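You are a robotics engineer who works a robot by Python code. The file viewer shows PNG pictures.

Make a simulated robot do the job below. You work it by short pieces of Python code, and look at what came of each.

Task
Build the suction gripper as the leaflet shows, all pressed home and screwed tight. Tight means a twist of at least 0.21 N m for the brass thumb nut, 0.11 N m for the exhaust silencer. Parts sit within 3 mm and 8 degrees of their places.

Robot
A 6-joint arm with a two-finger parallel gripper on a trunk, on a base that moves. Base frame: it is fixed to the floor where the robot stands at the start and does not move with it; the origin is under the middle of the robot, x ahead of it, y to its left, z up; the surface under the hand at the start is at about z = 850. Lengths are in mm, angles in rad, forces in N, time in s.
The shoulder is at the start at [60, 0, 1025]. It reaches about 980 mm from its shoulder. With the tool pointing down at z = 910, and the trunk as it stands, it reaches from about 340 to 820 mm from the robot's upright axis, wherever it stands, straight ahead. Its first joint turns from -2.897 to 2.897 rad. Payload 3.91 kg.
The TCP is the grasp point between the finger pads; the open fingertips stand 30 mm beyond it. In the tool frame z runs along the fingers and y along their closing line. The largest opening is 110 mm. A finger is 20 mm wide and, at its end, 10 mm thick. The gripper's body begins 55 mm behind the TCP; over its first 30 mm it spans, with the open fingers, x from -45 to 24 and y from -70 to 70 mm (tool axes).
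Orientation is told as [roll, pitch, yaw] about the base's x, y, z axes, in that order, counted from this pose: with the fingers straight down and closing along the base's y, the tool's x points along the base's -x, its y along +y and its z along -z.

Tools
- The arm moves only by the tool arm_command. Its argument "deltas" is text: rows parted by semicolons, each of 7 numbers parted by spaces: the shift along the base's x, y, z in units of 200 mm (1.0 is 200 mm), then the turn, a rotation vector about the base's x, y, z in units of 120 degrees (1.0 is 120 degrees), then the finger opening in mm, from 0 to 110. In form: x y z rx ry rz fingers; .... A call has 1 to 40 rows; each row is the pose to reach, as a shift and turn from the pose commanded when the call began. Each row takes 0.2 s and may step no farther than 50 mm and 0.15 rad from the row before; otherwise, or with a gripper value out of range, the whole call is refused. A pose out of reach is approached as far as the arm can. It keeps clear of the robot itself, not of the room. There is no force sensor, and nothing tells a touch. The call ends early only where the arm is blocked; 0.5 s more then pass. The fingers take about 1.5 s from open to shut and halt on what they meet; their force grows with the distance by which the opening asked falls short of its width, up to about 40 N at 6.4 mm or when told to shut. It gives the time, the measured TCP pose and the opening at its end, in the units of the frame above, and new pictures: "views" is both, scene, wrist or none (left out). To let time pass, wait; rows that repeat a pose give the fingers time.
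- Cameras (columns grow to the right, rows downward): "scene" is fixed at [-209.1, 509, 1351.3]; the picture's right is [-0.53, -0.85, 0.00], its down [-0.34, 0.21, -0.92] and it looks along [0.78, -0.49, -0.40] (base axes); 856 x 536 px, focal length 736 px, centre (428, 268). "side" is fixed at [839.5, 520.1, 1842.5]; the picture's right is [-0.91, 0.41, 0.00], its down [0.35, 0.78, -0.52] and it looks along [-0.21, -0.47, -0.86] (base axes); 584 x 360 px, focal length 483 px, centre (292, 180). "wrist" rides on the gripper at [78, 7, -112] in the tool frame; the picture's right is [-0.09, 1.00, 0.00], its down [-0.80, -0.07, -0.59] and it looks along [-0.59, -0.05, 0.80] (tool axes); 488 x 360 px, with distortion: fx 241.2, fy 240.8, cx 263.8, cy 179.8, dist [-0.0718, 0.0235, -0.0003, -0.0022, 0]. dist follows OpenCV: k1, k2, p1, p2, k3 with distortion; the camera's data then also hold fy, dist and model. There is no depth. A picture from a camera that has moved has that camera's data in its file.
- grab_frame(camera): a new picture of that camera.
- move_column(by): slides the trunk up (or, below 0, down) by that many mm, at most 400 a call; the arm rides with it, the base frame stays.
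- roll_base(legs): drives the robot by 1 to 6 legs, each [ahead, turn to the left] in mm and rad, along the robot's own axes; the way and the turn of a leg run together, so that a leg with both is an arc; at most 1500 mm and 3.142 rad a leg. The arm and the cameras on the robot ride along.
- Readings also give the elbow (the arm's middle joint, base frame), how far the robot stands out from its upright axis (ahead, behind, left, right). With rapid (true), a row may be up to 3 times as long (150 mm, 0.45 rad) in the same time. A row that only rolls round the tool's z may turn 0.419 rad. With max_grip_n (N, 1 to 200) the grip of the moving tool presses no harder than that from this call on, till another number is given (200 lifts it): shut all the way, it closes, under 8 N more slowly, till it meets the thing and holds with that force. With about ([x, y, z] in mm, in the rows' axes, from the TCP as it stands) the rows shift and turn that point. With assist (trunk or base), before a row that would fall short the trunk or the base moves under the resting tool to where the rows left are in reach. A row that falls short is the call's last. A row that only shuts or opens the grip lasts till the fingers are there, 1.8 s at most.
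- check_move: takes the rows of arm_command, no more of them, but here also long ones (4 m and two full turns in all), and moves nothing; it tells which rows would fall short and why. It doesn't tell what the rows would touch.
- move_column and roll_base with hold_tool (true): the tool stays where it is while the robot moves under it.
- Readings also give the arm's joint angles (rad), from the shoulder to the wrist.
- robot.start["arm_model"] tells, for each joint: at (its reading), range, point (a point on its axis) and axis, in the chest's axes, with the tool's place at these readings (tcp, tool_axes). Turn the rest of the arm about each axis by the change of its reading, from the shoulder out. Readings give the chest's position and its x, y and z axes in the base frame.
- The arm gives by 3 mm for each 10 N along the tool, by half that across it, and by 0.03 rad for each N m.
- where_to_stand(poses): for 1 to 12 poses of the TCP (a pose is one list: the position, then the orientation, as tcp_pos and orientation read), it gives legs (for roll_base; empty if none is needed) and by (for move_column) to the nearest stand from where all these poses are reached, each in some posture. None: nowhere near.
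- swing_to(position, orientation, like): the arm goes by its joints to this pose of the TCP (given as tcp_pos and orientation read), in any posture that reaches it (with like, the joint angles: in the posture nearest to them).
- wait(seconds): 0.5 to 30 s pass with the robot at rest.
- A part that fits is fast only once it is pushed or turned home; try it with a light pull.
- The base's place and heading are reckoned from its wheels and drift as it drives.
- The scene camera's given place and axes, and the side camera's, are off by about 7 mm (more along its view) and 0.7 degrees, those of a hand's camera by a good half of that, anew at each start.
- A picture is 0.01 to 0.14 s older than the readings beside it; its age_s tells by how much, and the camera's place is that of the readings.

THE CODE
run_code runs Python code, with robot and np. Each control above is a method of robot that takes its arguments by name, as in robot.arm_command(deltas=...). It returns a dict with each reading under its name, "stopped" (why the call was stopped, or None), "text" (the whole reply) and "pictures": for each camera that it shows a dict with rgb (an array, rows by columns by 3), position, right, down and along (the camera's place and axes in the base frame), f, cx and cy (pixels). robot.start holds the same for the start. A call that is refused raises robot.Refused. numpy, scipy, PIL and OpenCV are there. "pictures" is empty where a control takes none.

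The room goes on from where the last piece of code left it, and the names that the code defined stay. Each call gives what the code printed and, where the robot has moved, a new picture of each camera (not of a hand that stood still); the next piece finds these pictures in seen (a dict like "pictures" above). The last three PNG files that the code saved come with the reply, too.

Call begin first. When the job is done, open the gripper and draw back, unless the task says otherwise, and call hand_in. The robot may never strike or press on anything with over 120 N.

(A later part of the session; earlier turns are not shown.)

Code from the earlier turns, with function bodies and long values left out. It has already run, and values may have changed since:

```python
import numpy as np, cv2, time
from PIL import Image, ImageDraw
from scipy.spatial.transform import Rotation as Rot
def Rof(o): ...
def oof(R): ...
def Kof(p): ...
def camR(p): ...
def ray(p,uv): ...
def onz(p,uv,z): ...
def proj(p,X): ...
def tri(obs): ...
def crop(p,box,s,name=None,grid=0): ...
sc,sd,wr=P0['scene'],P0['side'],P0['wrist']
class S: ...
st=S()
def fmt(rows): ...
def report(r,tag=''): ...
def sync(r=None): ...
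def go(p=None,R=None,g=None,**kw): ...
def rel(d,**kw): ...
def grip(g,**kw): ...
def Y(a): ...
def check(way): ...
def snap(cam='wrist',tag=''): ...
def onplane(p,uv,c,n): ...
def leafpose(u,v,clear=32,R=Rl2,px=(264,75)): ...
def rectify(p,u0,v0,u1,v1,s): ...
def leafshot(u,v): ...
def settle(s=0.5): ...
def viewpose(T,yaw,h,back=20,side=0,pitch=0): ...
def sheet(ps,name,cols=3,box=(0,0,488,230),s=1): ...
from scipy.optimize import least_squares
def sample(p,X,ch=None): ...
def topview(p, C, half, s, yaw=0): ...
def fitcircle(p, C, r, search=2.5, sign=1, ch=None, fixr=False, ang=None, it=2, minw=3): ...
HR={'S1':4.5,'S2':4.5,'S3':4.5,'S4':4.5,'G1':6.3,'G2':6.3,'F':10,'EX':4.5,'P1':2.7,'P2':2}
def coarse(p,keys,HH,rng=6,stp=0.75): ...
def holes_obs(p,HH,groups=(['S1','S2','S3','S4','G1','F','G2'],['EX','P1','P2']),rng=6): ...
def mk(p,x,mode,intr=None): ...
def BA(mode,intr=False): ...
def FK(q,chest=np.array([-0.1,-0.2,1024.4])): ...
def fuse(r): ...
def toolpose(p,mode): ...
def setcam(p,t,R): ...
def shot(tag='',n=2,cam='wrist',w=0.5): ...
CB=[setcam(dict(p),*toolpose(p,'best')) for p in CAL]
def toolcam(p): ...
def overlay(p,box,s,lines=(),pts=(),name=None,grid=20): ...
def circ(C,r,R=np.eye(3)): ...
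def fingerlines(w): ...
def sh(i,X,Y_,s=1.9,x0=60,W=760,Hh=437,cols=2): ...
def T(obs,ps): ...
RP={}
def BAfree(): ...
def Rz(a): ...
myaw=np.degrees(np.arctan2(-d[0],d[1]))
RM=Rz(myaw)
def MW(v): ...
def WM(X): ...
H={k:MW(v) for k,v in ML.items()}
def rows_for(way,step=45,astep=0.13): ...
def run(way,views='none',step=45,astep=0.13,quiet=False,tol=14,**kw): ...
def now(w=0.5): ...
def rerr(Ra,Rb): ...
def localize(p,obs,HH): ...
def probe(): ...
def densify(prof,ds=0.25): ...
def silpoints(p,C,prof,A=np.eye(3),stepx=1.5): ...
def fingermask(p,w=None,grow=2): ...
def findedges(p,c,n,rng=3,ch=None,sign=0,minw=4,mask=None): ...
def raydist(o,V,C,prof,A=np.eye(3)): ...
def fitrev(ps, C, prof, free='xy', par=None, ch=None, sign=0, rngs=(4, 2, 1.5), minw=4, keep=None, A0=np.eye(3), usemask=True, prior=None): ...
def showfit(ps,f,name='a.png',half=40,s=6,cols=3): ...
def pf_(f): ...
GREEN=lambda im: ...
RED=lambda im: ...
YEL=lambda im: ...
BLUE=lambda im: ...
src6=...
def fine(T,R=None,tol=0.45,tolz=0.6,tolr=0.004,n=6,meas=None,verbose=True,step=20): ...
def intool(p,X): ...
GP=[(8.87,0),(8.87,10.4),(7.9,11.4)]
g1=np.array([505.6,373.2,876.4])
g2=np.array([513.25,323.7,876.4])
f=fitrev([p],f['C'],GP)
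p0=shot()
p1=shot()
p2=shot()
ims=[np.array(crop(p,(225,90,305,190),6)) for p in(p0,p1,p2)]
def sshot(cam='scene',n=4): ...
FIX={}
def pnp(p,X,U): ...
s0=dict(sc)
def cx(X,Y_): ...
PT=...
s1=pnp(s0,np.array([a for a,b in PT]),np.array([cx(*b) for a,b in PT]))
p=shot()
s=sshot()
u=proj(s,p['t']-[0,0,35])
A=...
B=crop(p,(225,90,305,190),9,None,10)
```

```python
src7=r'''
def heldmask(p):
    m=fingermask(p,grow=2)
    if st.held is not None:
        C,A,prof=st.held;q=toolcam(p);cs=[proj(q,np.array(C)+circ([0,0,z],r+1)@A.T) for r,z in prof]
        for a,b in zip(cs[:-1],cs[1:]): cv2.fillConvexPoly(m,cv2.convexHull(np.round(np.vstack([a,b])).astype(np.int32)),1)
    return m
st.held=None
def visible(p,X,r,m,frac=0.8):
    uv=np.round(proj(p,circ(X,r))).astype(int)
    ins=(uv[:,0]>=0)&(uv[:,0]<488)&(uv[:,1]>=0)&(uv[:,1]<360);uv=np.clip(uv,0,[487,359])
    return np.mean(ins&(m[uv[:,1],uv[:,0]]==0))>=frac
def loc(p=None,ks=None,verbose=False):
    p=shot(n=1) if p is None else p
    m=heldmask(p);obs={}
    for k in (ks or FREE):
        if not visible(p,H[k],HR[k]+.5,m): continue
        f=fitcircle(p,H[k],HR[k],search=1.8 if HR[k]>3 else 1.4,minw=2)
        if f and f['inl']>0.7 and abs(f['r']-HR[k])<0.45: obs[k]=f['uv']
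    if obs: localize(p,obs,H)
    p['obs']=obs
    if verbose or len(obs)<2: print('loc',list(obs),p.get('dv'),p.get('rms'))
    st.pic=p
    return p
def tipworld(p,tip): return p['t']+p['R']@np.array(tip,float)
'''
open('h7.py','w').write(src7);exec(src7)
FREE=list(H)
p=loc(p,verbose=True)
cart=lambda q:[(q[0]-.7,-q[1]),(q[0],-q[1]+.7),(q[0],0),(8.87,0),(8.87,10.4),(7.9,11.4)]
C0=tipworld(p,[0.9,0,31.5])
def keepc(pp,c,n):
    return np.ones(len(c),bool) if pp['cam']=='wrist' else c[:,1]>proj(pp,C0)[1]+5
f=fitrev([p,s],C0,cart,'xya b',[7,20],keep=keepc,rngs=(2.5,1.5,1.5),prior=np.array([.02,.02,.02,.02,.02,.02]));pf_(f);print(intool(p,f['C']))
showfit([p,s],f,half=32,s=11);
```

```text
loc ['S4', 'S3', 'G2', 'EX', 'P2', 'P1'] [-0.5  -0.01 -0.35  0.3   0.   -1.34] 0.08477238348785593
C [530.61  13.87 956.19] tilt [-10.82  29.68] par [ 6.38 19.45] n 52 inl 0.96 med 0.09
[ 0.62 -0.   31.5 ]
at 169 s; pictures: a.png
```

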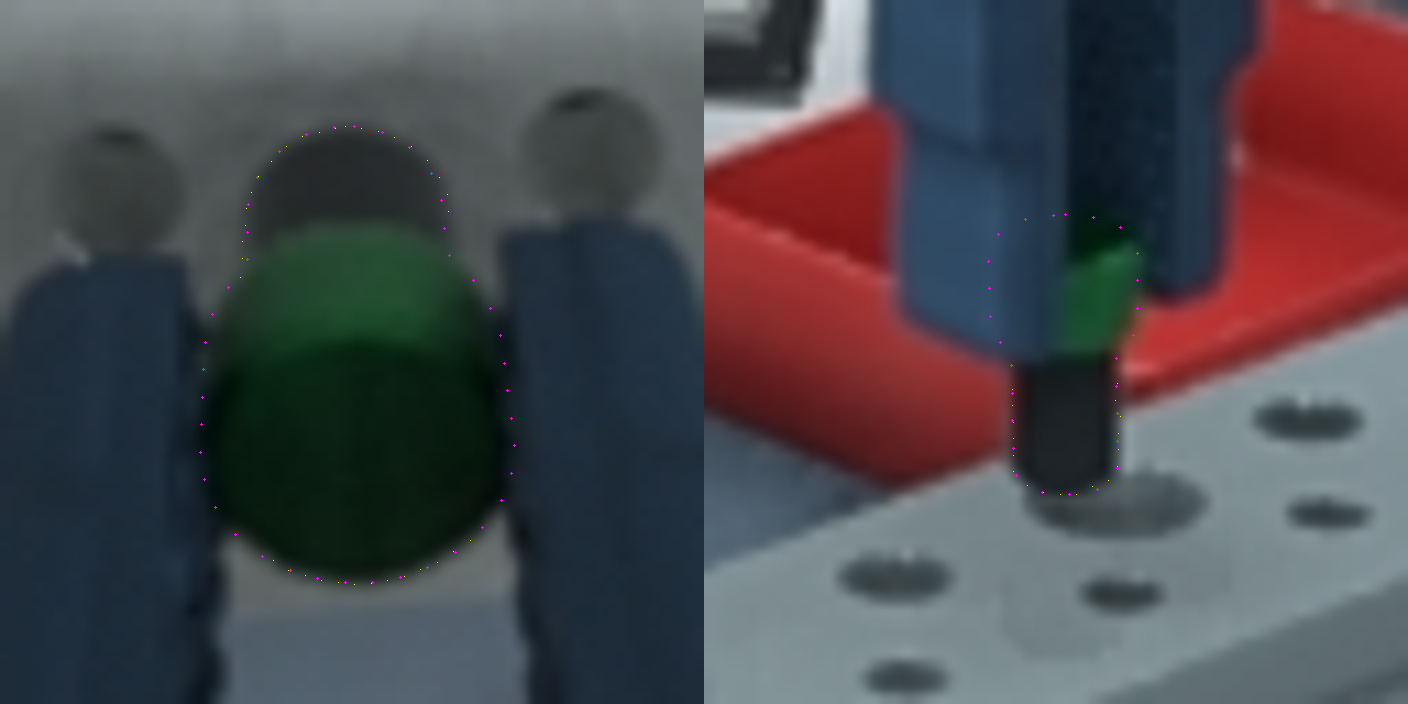

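```python
src8=r'''
def align(tip,T,R=None,tol=0.4,tolz=0.8,n=8,vis=True,first=True,step=10):
    R=st.R if R is None else R;tip=np.array(tip,float);T=np.array(T,float)
    goal=T-R@tip
    if first: go(goal,R,step=step,quiet=True)
    for i in range(n+1):
        if vis: p=loc();t,Rm=p['t'],p['R']
        else: t,Rm=now()
        e=T-(t+Rm@tip);er=rerr(R,Rm)
        if (np.hypot(*e[:2])<tol and abs(e[2])<tolz and np.linalg.norm(er)<0.007) or i==n: break
        k=0.9 if i==0 else 0.6
        if np.linalg.norm(er)>0.005:
            st.R=Rot.from_rotvec(-er*.8).as_matrix()@R; e=e-np.cross(er*.8,R@tip)
        st.p=goal-k*e; go(goal,R,quiet=True)
    print('align',i,'tip err',-e,'rot',(-er*1000).round(1))
    return t,Rm
def descend(tip,T,dzs,maxlag=3.5,vis=True,step=2):
    # relative steps down; stop when the arm lags
    out=[]
    for dz in dzs:
        rel([0,0,-dz],step=step,quiet=True,tol=25)
        if vis: p=loc();t,Rm=p['t'],p['R']
        else: t,Rm=now()
        e=t+Rm@np.array(tip,float)-T;lag=t[2]-st.p[2]
        print('  tip rel',RM.T@e,'lag %.1f'%lag,'read z %.1f'%fuse(st.last)[0][2],'g',st.last['grip_width'],'rot',(rerr(Rm,st.R)*1000).round(0))
        if lag>maxlag: return False
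    return True
'''
open('h8.py','w').write(src8);exec(src8)
CART=cart([6.45,19.7]);AT=np.diag([-1.,1,-1])
st.held=([0.7,0,31.5],AT,CART)
tip=[1.0,-0.1,51.2]
align(tip,H['G1']+[0,0,3],Y(myaw))
descend(tip,H['G1'],[2.5,2.5,2.5,3])
crop(st.pic,(205,80,325,190),8,'a.png');
```

```text
align 0 tip err [ 0.25 -0.08 -0.27] rot [-0.3  1.6 -2.3]
  tip rel [-0.2   0.56  1.2 ] lag 0.7 read z 964.6 g 16.4 rot [-0.  2. -2.]
  tip rel [ 0.13  0.16 -0.98] lag 1.0 read z 962.1 g 16.4 rot [-1.  1. -3.]
  tip rel [ 0.13  0.03 -4.25] lag 0.3 read z 959.5 g 16.4 rot [-0.  2. -2.]
  tip rel [-0.1  -0.19 -6.19] lag 1.3 read z 957.3 g 16.4 rot [-0.  1. -3.]
at 175 s; pictures: scene, wrist, side, a.png
```

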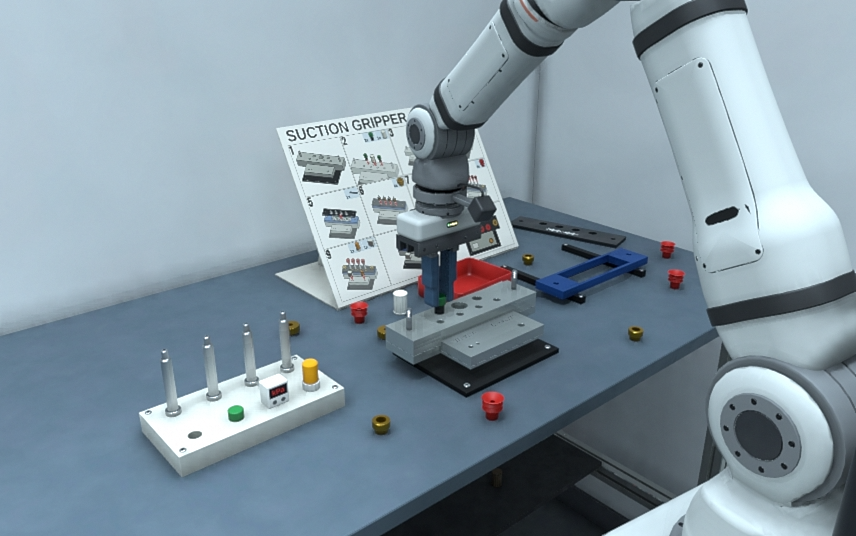

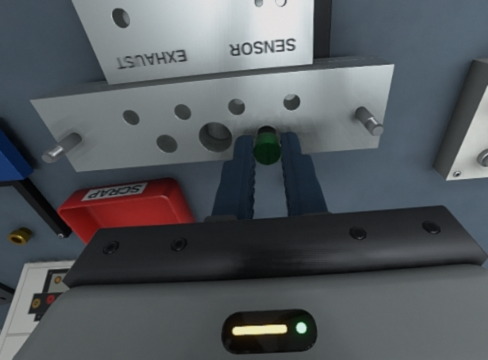

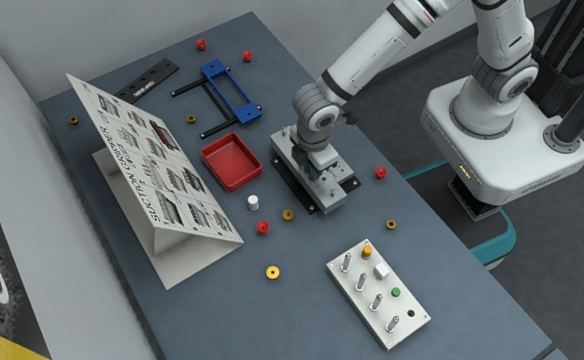

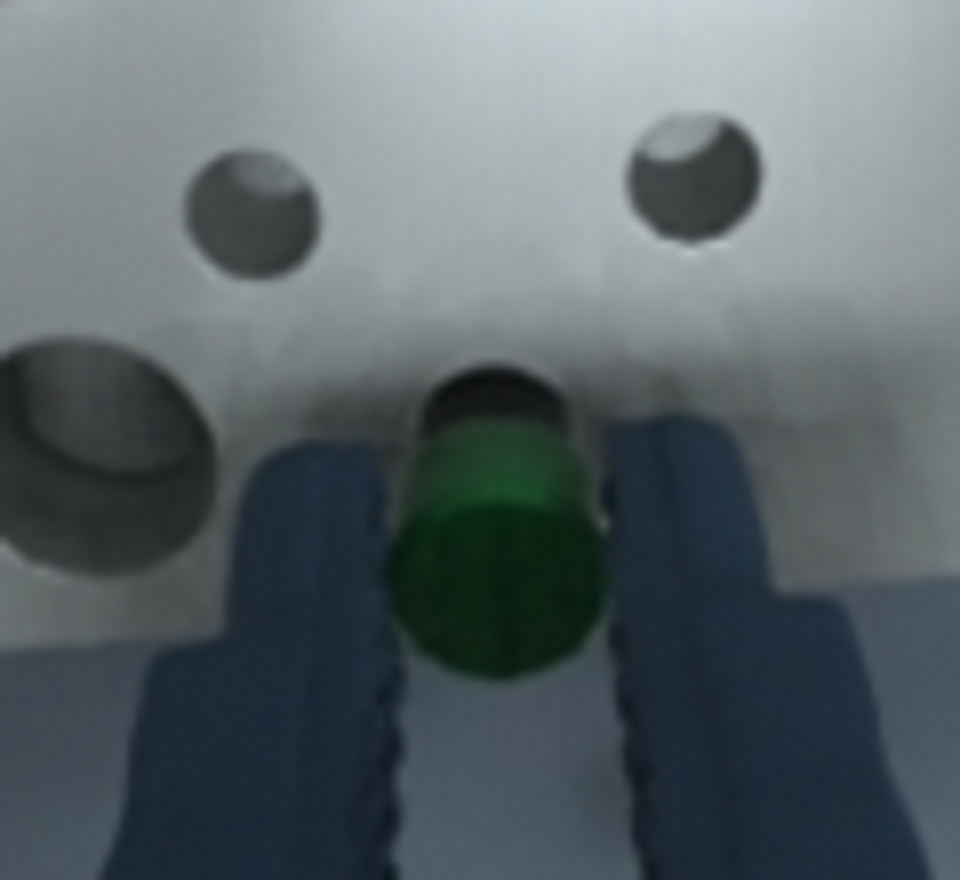

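```python
descend(tip,H['G1'],[4,4,3,2,2,2,2,2],maxlag=7)
print(st.pic['dv'])
f=fitrev([st.pic],tipworld(st.pic,[.7,0,31.5]),GP,'yz',rngs=(2.5,1.5));pf_(f);print(intool(st.pic,f['C']),WM(f['C']))
crop(st.pic,(205,80,325,190),8,'a.png');
```

```text
tip rel [ -0.19  -0.23 -10.44] lag 1.1 read z 953.3 g 16.4 rot [ 3. -2. -2.]
  tip rel [ -0.18  -0.21 -13.28] lag 2.2 read z 950.0 g 16.4 rot [ 2. -4. -2.]
  tip rel [ -0.14  -0.23 -14.57] lag 3.9 read z 948.8 g 16.4 rot [-0.  1. -2.]
  tip rel [ -0.16  -0.23 -17.85] lag 2.7 read z 945.5 g 16.4 rot [-0.  2. -2.]
  tip rel [ -0.11  -0.24 -19.83] lag 2.7 read z 943.3 g 16.4 rot [-2. -2. -2.]
  tip rel [ -0.14  -0.24 -19.83] lag 4.7 read z 943.2 g 16.4 rot [-4. -0. -2.]
  tip rel [ -0.1   -0.22 -19.83] lag 6.7 read z 943.2 g 16.4 rot [-2. -3. -2.]
  tip rel [ -0.11  -0.24 -19.89] lag 8.6 read z 942.7 g 16.4 rot [-3. -2. -2.]
[ 0.91 -0.76  0.4   0.22 -0.11 -1.87]
C [560.47  18.38 911.79] tilt [0. 0.] par [] n 27 inl 0.96 med 0.1
[ 0.69  0.07 31.32] [22.18 36.01 -0.01]
at 183 s; pictures: scene, wrist, side, a.png
```

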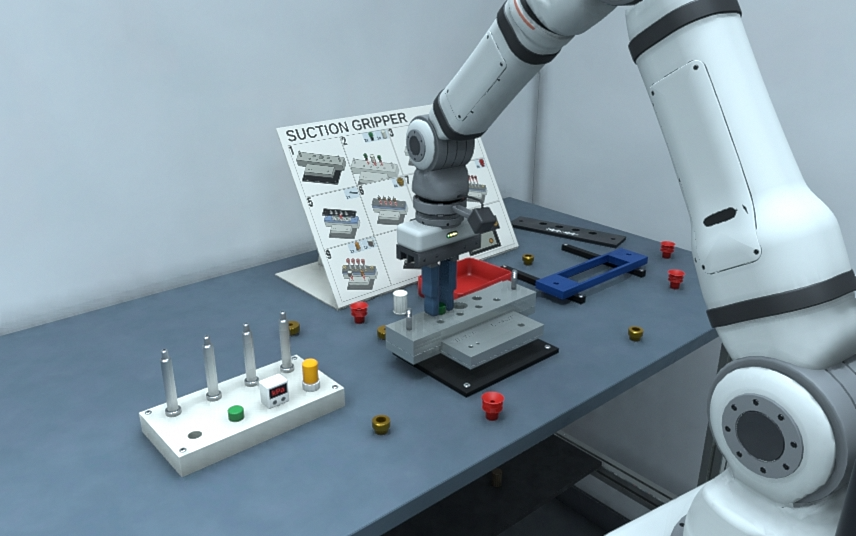

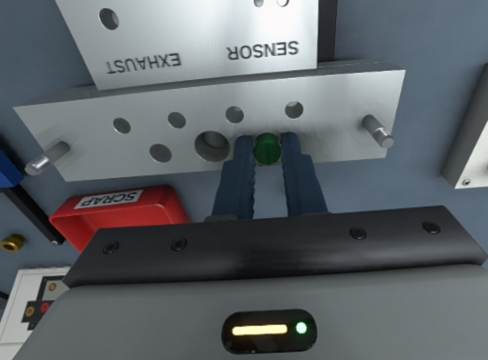

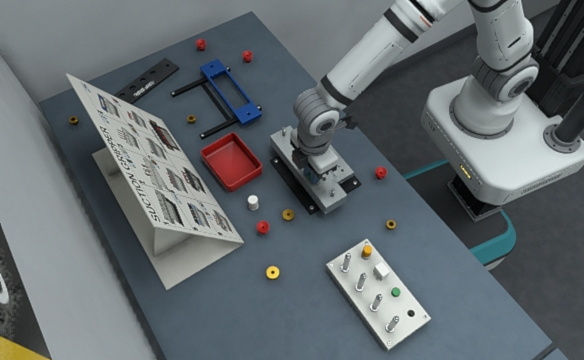

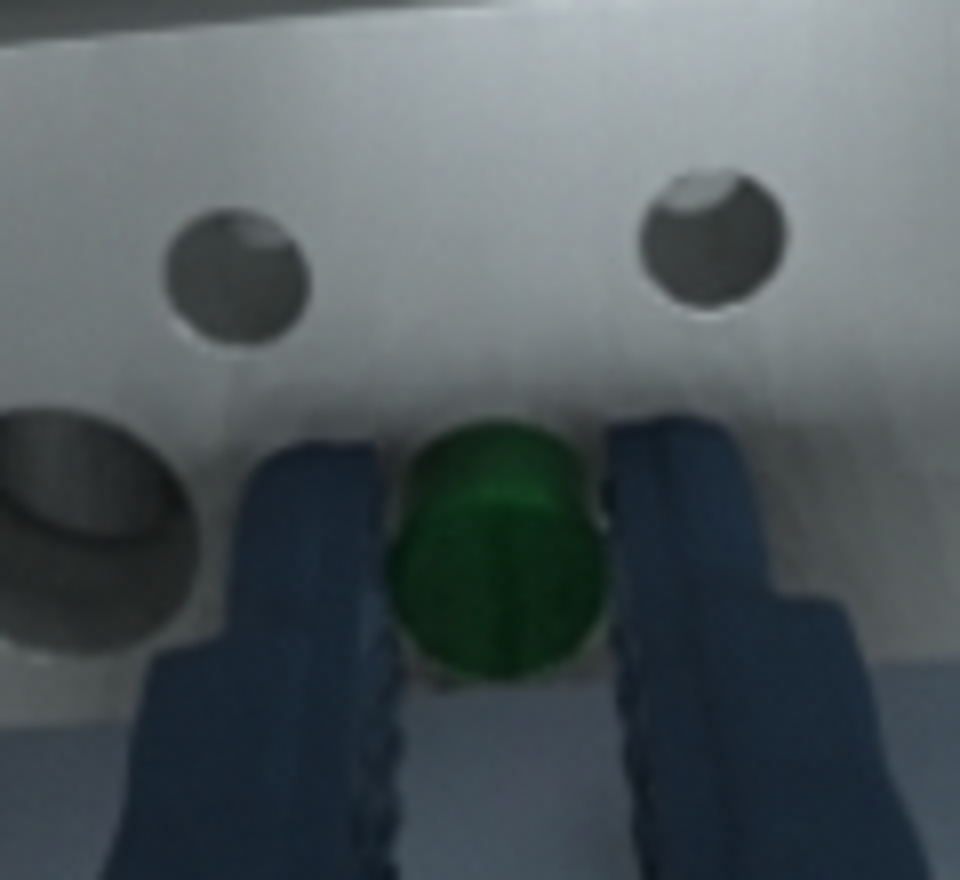

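```python
descend(tip,H['G1'],[-7,-2,-1.5],maxlag=9)
descend(tip,H['G1'],[7],maxlag=9)
descend(tip,H['G1'],[-4.5],maxlag=9)
grip(26); st.held=None; FREE.remove('G1')
rel([0,0,30],step=10)
p=loc();f=fitrev([p],H['G1'],GP,'z',rngs=(2.5,1.5));pf_(f);print(WM(f['C']))
go(st.p+[0,0,55],g=30)
go([g2[0],g2[1],1030]);go([g2[0],g2[1],930],step=25)
```

```text
tip rel [ -0.09  -0.23 -19.91] lag 1.6 read z 942.6 g 16.4 rot [-0.  2. -2.]
  tip rel [ -0.12  -0.23 -19.89] lag -0.4 read z 942.6 g 16.4 rot [-0.  3. -2.]
  tip rel [ -0.09  -0.24 -19.86] lag -1.9 read z 943.0 g 16.4 rot [-2.  1. -3.]
  tip rel [ -0.12  -0.23 -19.86] lag 5.1 read z 942.4 g 16.4 rot [-2. -0. -2.]
  tip rel [ -0.12  -0.23 -19.85] lag 0.6 read z 942.5 g 16.4 rot [-2.  3. -2.]
 t 190.0 tcp [561.7, 20.2, 941.7] o [-0.002, 0.004, 0.154] g 26.5 err [ 0.4  1.6 -0.8] rerr [-3.  4.  0.] 
 t 191.1 tcp [560.8, 18.2, 972.2] o [-0.002, 0.004, 0.154] g 26.5 err [-0.5 -0.4 -0.3] rerr [-3.  4.  0.] 
C [560.3   18.34 912.3 ] tilt [0. 0.] par [] n 52 inl 0.85 med 0.19
[22.  36.   0.5]
 t 192.4 tcp [560.5, 19.2, 1025.9] o [-0.002, 0.003, 0.154] g 30.6 err [-0.8  0.6 -1.6] rerr [-2.  3.  0.] 
 t 194.5 tcp [515.4, 325.1, 1026.5] o [-0.002, 0.004, 0.154] g 30.6 err [ 2.1  1.4 -3.5] rerr [-3.  4.  0.] 
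 t 196.3 tcp [516.3, 323.9, 928.5] o [-0.002, 0.004, 0.154] g 30.6 err [ 3.   0.2 -1.5] rerr [-3.  4.  0.]
at 196 s; pictures: scene, wrist, side
```

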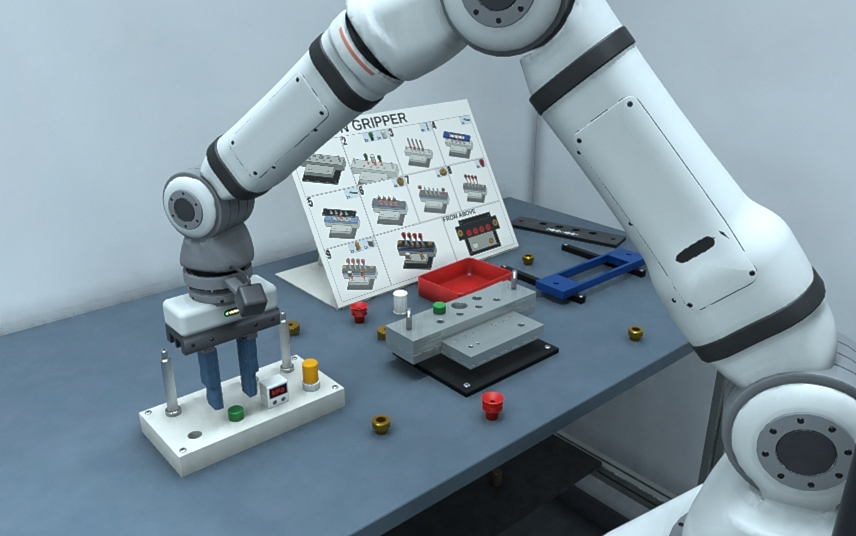

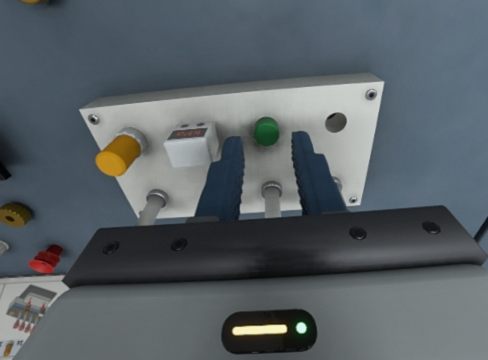

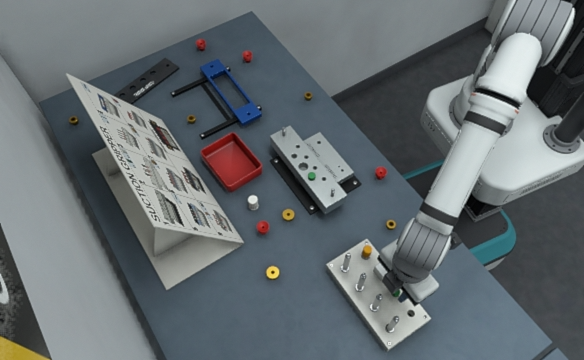

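```python
grip(26)
fine([g2[0],g2[1],922],tol=.7,tolz=1,tolr=.006,n=3)
fine([g2[0],g2[1],908],tol=.7,tolz=.7,tolr=.006,n=4,step=6)
p=shot();f=fitrev([p],g2,GP);pf_(f);ct=intool(p,f['C']);print(ct)
assert np.hypot(*ct[:2])<1.6
grip(0);p=shot();zt=p['t'][2]-876.4;print(p['g'],zt)
rel([0,0,36],step=5);go([st.p[0],st.p[1],1030],step=30);go(MW([0,-36,110]));go(MW([-5,-36,75]),step=20)
st.held=([0.7,0,zt],AT,CART)
p=loc(verbose=True);s=sshot();C0=tipworld(p,[ct[0],0,zt])
f=fitrev([p,s],C0,CART,'xyab',keep=keepc,rngs=(2.5,1.5,1.5),prior=np.array([.02,.02,.2,.2]));pf_(f);print(intool(p,f['C']))
tip=intool(p,f['C']+f['A']@[0,0,-19.7]);print(tip)
showfit([p,s],f,half=32,s=9);
```

```text
t 196.9 tcp [516.4, 323.9, 928.3] o [-0.002, 0.004, 0.154] g 26.1 err [ 3.1  0.2 -1.7] rerr [-3.  4.  0.] 
fine 1 at [512.6  323.76 922.33] err [-0.65  0.06  0.33] rot [ 5.1 -2.1  0. ]
fine 4 at [512.72 324.09 908.34] err [-0.53  0.39  0.34] rot [ 1.8  0.2 -0. ]
C [513.37 323.53 876.4 ] tilt [0. 0.] par [] n 59 inl 0.69 med 0.14
[ 0.04 -0.68 32.28]
 t 205.5 tcp [514.1, 324.4, 909.1] o [0.0, 0.0, 0.153] g 16.8 err [0.9 0.7 1.1] rerr [ 0.  0. -1.] 
16.8 32.59985285377536
 t 208.1 tcp [512.2, 325.8, 945.5] o [0.0, 0.0, 0.153] g 16.8 err [-1.   2.1  1.5] rerr [ 0.  0. -1.] 
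 t 209.1 tcp [510.4, 324.1, 1031.4] o [0.0, 0.0, 0.153] g 16.8 err [-2.9  0.4  1.4] rerr [ 0.  0. -1.] 
 t 211.3 tcp [546.3, -51.8, 1024.0] o [0.0, 0.0, 0.153] g 16.8 err [-3.3  4.4  2.2] rerr [ 0.  0. -1.] 
 t 212.1 tcp [543.0, -54.4, 986.5] o [0.0, 0.0, 0.153] g 16.8 err [-1.7  2.5 -0.3] rerr [ 0.  0. -1.] 
loc ['S2', 'S1', 'EX', 'P2', 'P1'] [-0.98  0.28  0.07  0.11  0.13 -0.39] 0.04691940240532299
C [543.09 -54.08 955.06] tilt [ 1.3  13.41] par [] n 54 inl 0.89 med 0.09
[ 0.34 -0.06 32.6 ]
[ 0.6   0.01 52.3 ]
at 213 s; pictures: scene, wrist, side, a.png
```

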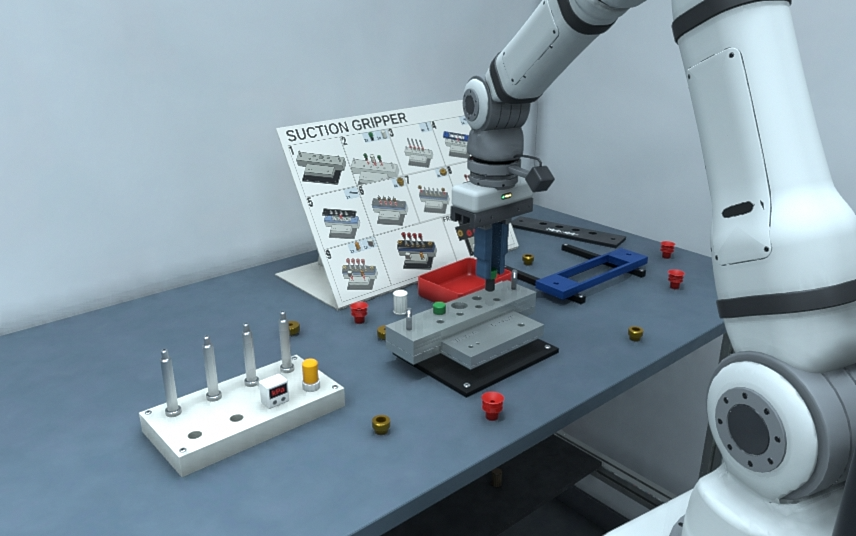

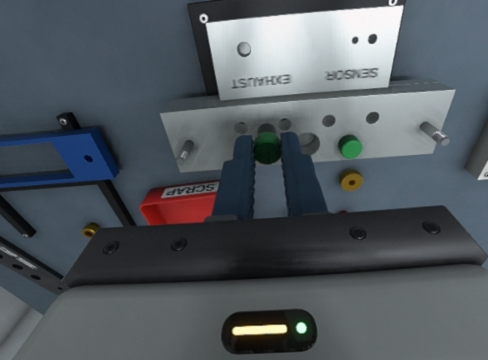

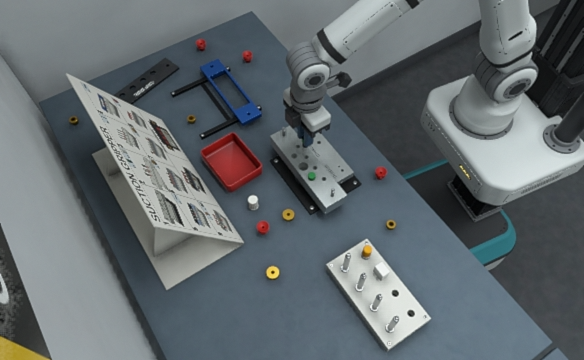

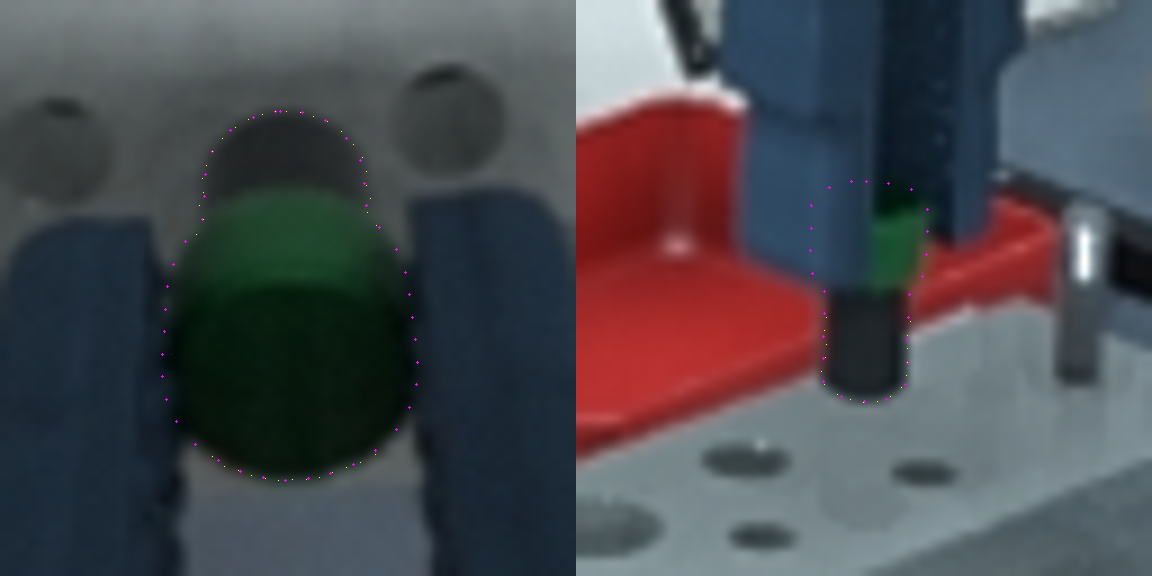

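```python
align(tip,H['G2']+[0,0,3],Y(myaw))
ok=descend(tip,H['G2'],[2.5,2.5,2.5,3])
if ok:
    descend(tip,H['G2'],[4,4,3,2,2,2,2,2],maxlag=7)
    f=fitrev([st.pic],tipworld(st.pic,[.4,0,zt]),GP,'yz',rngs=(2.5,1.5));pf_(f);print(intool(st.pic,f['C']),WM(f['C']))
def pulltest(tip,T,pull=2,press=5):
    lag=st.pic['t'][2]-st.p[2]
    descend(tip,T,[-(lag+pull),press+pull,-(press-.5)],maxlag=12)
```

```text
align 1 tip err [-0.31 -0.06  0.21] rot [-0.3 -0.4 -1.2]
  tip rel [-0.22 -0.02  1.71] lag 1.2 read z 965.9 g 16.8 rot [ 0.  3. -1.]
  tip rel [ 0.05 -0.06 -0.93] lag 1.1 read z 963.4 g 16.8 rot [-0.  1. -1.]
  tip rel [ 0.37 -0.29 -3.83] lag 0.7 read z 960.6 g 16.8 rot [ 1.  5. -0.]
  tip rel [ 0.08 -0.21 -5.89] lag 1.6 read z 958.3 g 16.8 rot [2. 5. 0.]
  tip rel [ 0.06 -0.17 -9.94] lag 1.5 read z 954.4 g 16.8 rot [-1.  9. -1.]
  tip rel [  0.02  -0.19 -13.02] lag 2.5 read z 951.3 g 16.8 rot [ 2.  6. -0.]
  tip rel [  0.07  -0.17 -14.54] lag 4.0 read z 949.6 g 16.8 rot [-1.  7. -0.]
  tip rel [  0.05  -0.18 -17.13] lag 3.4 read z 947.3 g 16.8 rot [-1.  6. -1.]
  tip rel [  0.06  -0.17 -18.78] lag 3.7 read z 946.0 g 16.8 rot [-1.  6. -1.]
  tip rel [  0.08  -0.16 -19.84] lag 4.7 read z 944.1 g 16.8 rot [-1.  7. -0.]
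  tip rel [  0.11  -0.15 -19.85] lag 6.6 read z 944.1 g 16.8 rot [-1.  5. -0.]
  tip rel [  0.11  -0.2  -19.73] lag 8.8 read z 944.5 g 16.8 rot [-1.  3. -1.]
C [571.73 -52.85 911.92] tilt [0. 0.] par [] n 28 inl 0.96 med 0.08
[ 0.39  0.09 32.44] [ 22.38 -36.11   0.12]
at 228 s; pictures: scene, wrist, side
```

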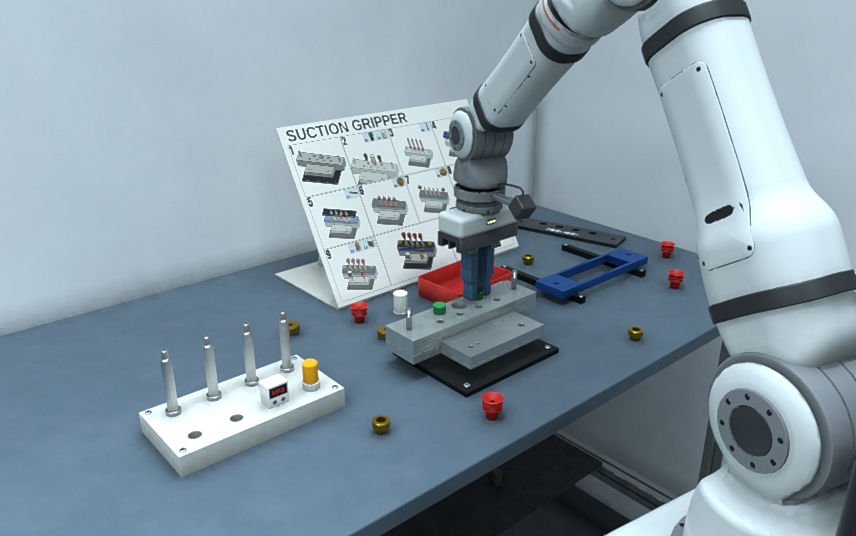

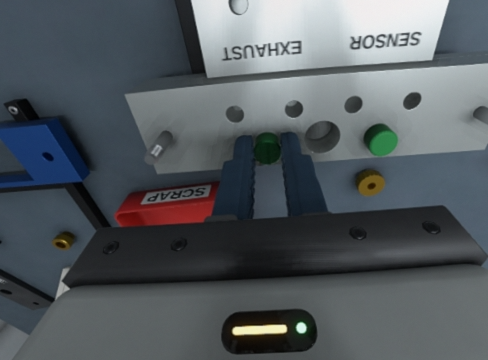

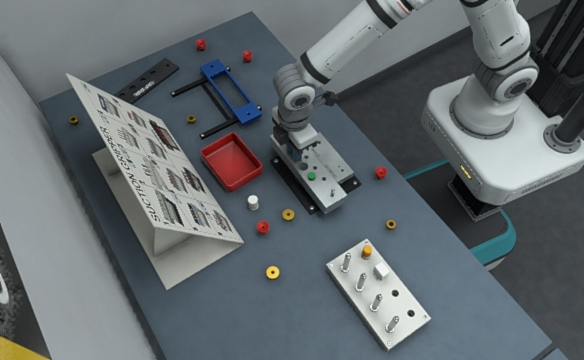

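```python
pulltest(tip,H['G2'])
grip(26); st.held=None; FREE.remove('G2')
rel([0,0,45],step=10)
for p in CB: setcam(p,p['t'],p['R'])
s=sshot()
print('filter',onz(s1,(400,312),850),'cup',onz(s1,(359,320),850),'nut',onz(s1,(383,334),855),'nut',onz(s1,(293,329),855))
go([640,10,990],Y(myaw),60)
TB=[]
for t,ya in [([640,10,965],myaw),([675,20,960],myaw),([660,10,960],myaw+60),([660,40,960],myaw-50)]:
    go(t,Y(ya),quiet=True);TB.append(shot())
sheet(TB,'a.png',2,(60,0,460,230),1.9)
```

```text
tip rel [  0.05  -0.19 -19.63] lag -1.9 read z 945.4 g 16.8 rot [ 2.  6. -1.]
  tip rel [  0.06  -0.21 -19.69] lag 5.0 read z 945.1 g 16.8 rot [-2.  2. -2.]
  tip rel [  0.11  -0.17 -19.66] lag 0.6 read z 945.6 g 16.8 rot [-2.  6. -0.]
 t 233.6 tcp [572.5, -53.0, 945.3] o [-0.001, 0.008, 0.155] g 26.5 err [ 0.6 -0.3  1.4] rerr [-2.  8.  1.] 
 t 235.0 tcp [571.1, -52.9, 992.1] o [-0.001, 0.008, 0.155] g 26.5 err [-0.8 -0.2  3.2] rerr [-2.  8.  1.] 
filter [700.78  -0.26 850.  ] cup [709.63  67.2  850.  ] nut [640.81  63.1  855.  ] nut [725.47 168.2  855.  ]
 t 236.1 tcp [639.9, 12.0, 993.6] o [-0.001, 0.008, 0.152] g 60.2 err [-0.1  2.   3.6] rerr [-2.  8. -2.]
at 246 s; pictures: scene, wrist, side, a.png
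```

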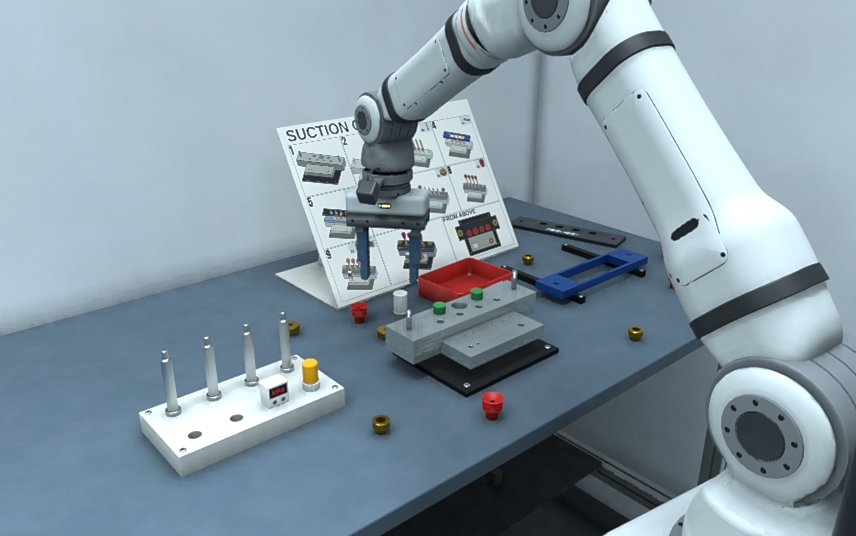

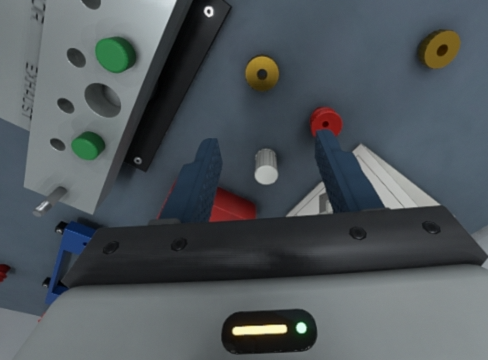

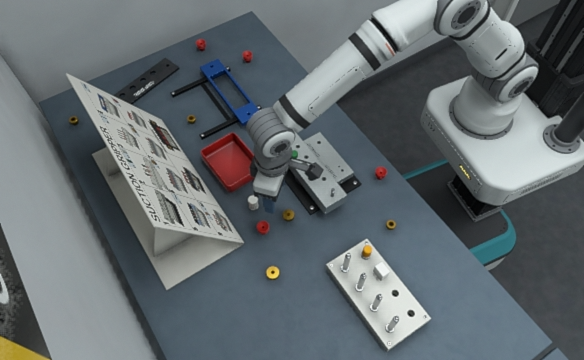

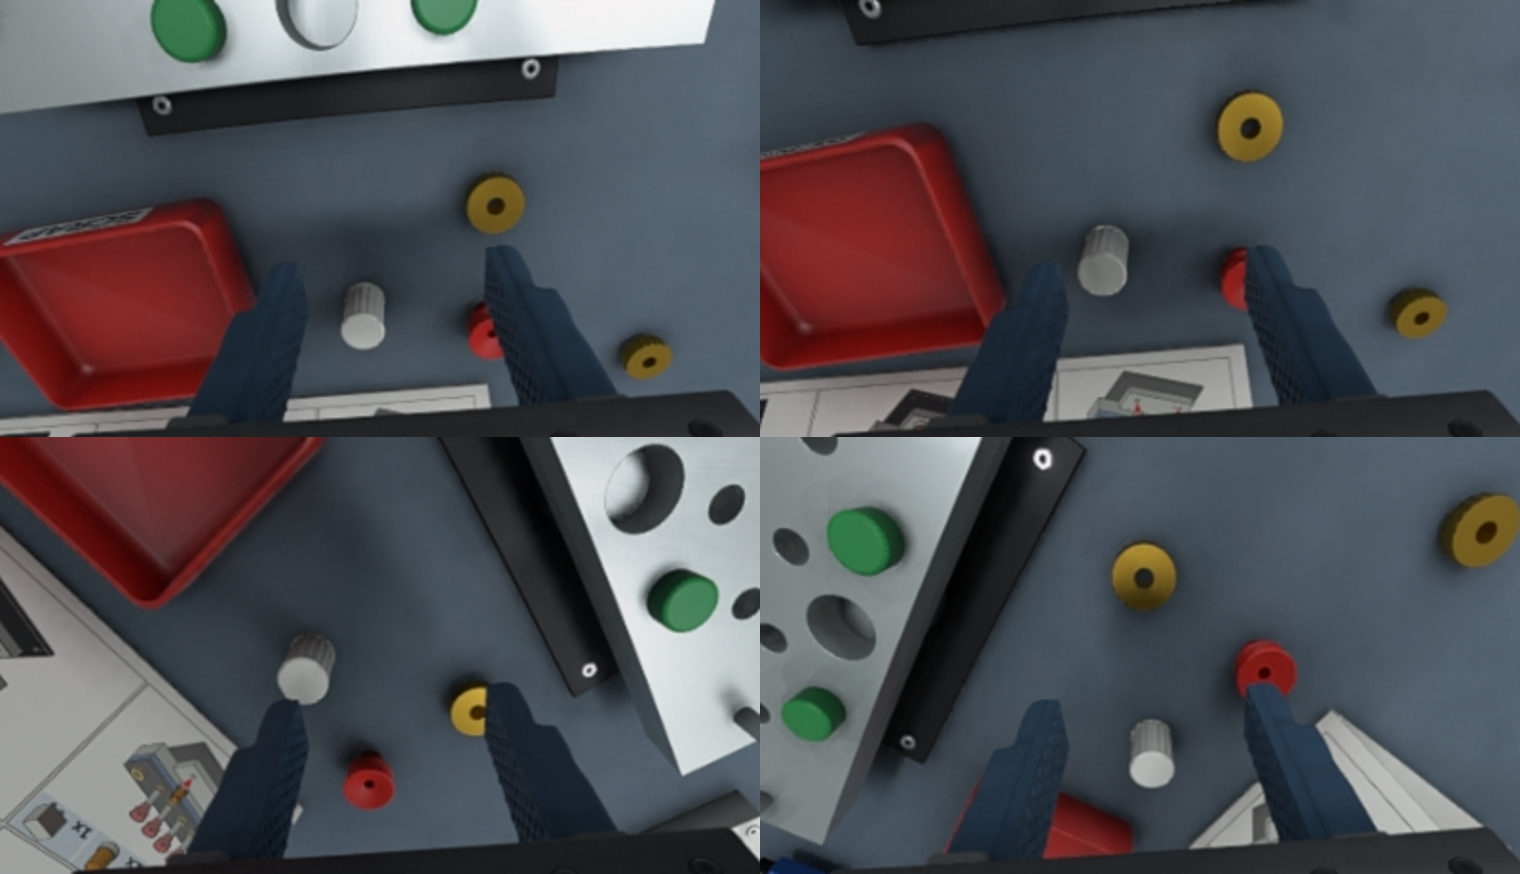

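```python
X,e=T({0:(363,331),1:(1102,273),2:(303,682),3:(1152,767)},TB);print(X,e)
f=fitrev(TB+[s1],[X[0],X[1],850],lambda q:[(q[0],0),(q[0],q[1])],'xyz',[10.5,X[2]-850]);pf_(f);FIL=f
showfit(TB+[s1],f,half=30,s=8);
n1,e=T({0:(496,206),1:(1250,128),2:(479,712),3:(1144,578)},TB);print(n1,e)
n2,e=T({0:(649,362),1:(1422,318),3:(1486,532)},TB);print(n2,e)
f=fitrev(TB,[n1[0],n1[1],850],lambda q:[(q[0],0),(q[0],q[1])],'xyz',[13,11],ch=YEL,sign=-1,minw=2);pf_(f);N1=f
showfit(TB,f,'b.png',half=30,s=8);
f=fitrev([TB[0],TB[1],TB[3]],[n2[0],n2[1],850],lambda q:[(q[0],0),(q[0],q[1])],'xyz',[13,11],ch=YEL,sign=-1,minw=2);pf_(f);N2=f
# depth of the filter's bore
p=TB[2];ims=[topview(q,H['F']-[0,0,d],16,10,myaw) for q in(TB[2],CB[4],CB[9]) for d in(16,18,20,22)]
for I in ims: cv2.circle(I,(160,160),118,(255,0,255),1)
Image.fromarray(np.vstack([np.hstack(ims[i:i+4]) for i in(0,4,8)])).save('c.png')
```

```text
[699.79   0.47 882.26] [0.88, 0.57, 0.23, 0.3]
C [699.41   0.47 852.01] tilt [0. 0.] par [10.63 32.81] n 284 inl 0.57 med 0.3
[636.62  59.62 864.84] [0.86, 0.32, 1.16, 0.72]
[723.63 172.57 865.89] [0.15, 0.62, 0.49]
C [637.01  59.71 862.53] tilt [0. 0.] par [13.38  2.72] n 212 inl 0.75 med 0.19
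C [724.75 172.97 855.03] tilt [0. 0.] par [13.31  9.84] n 167 inl 0.62 med 0.21
at 246 s; pictures: a.png, b.png, c.png
```

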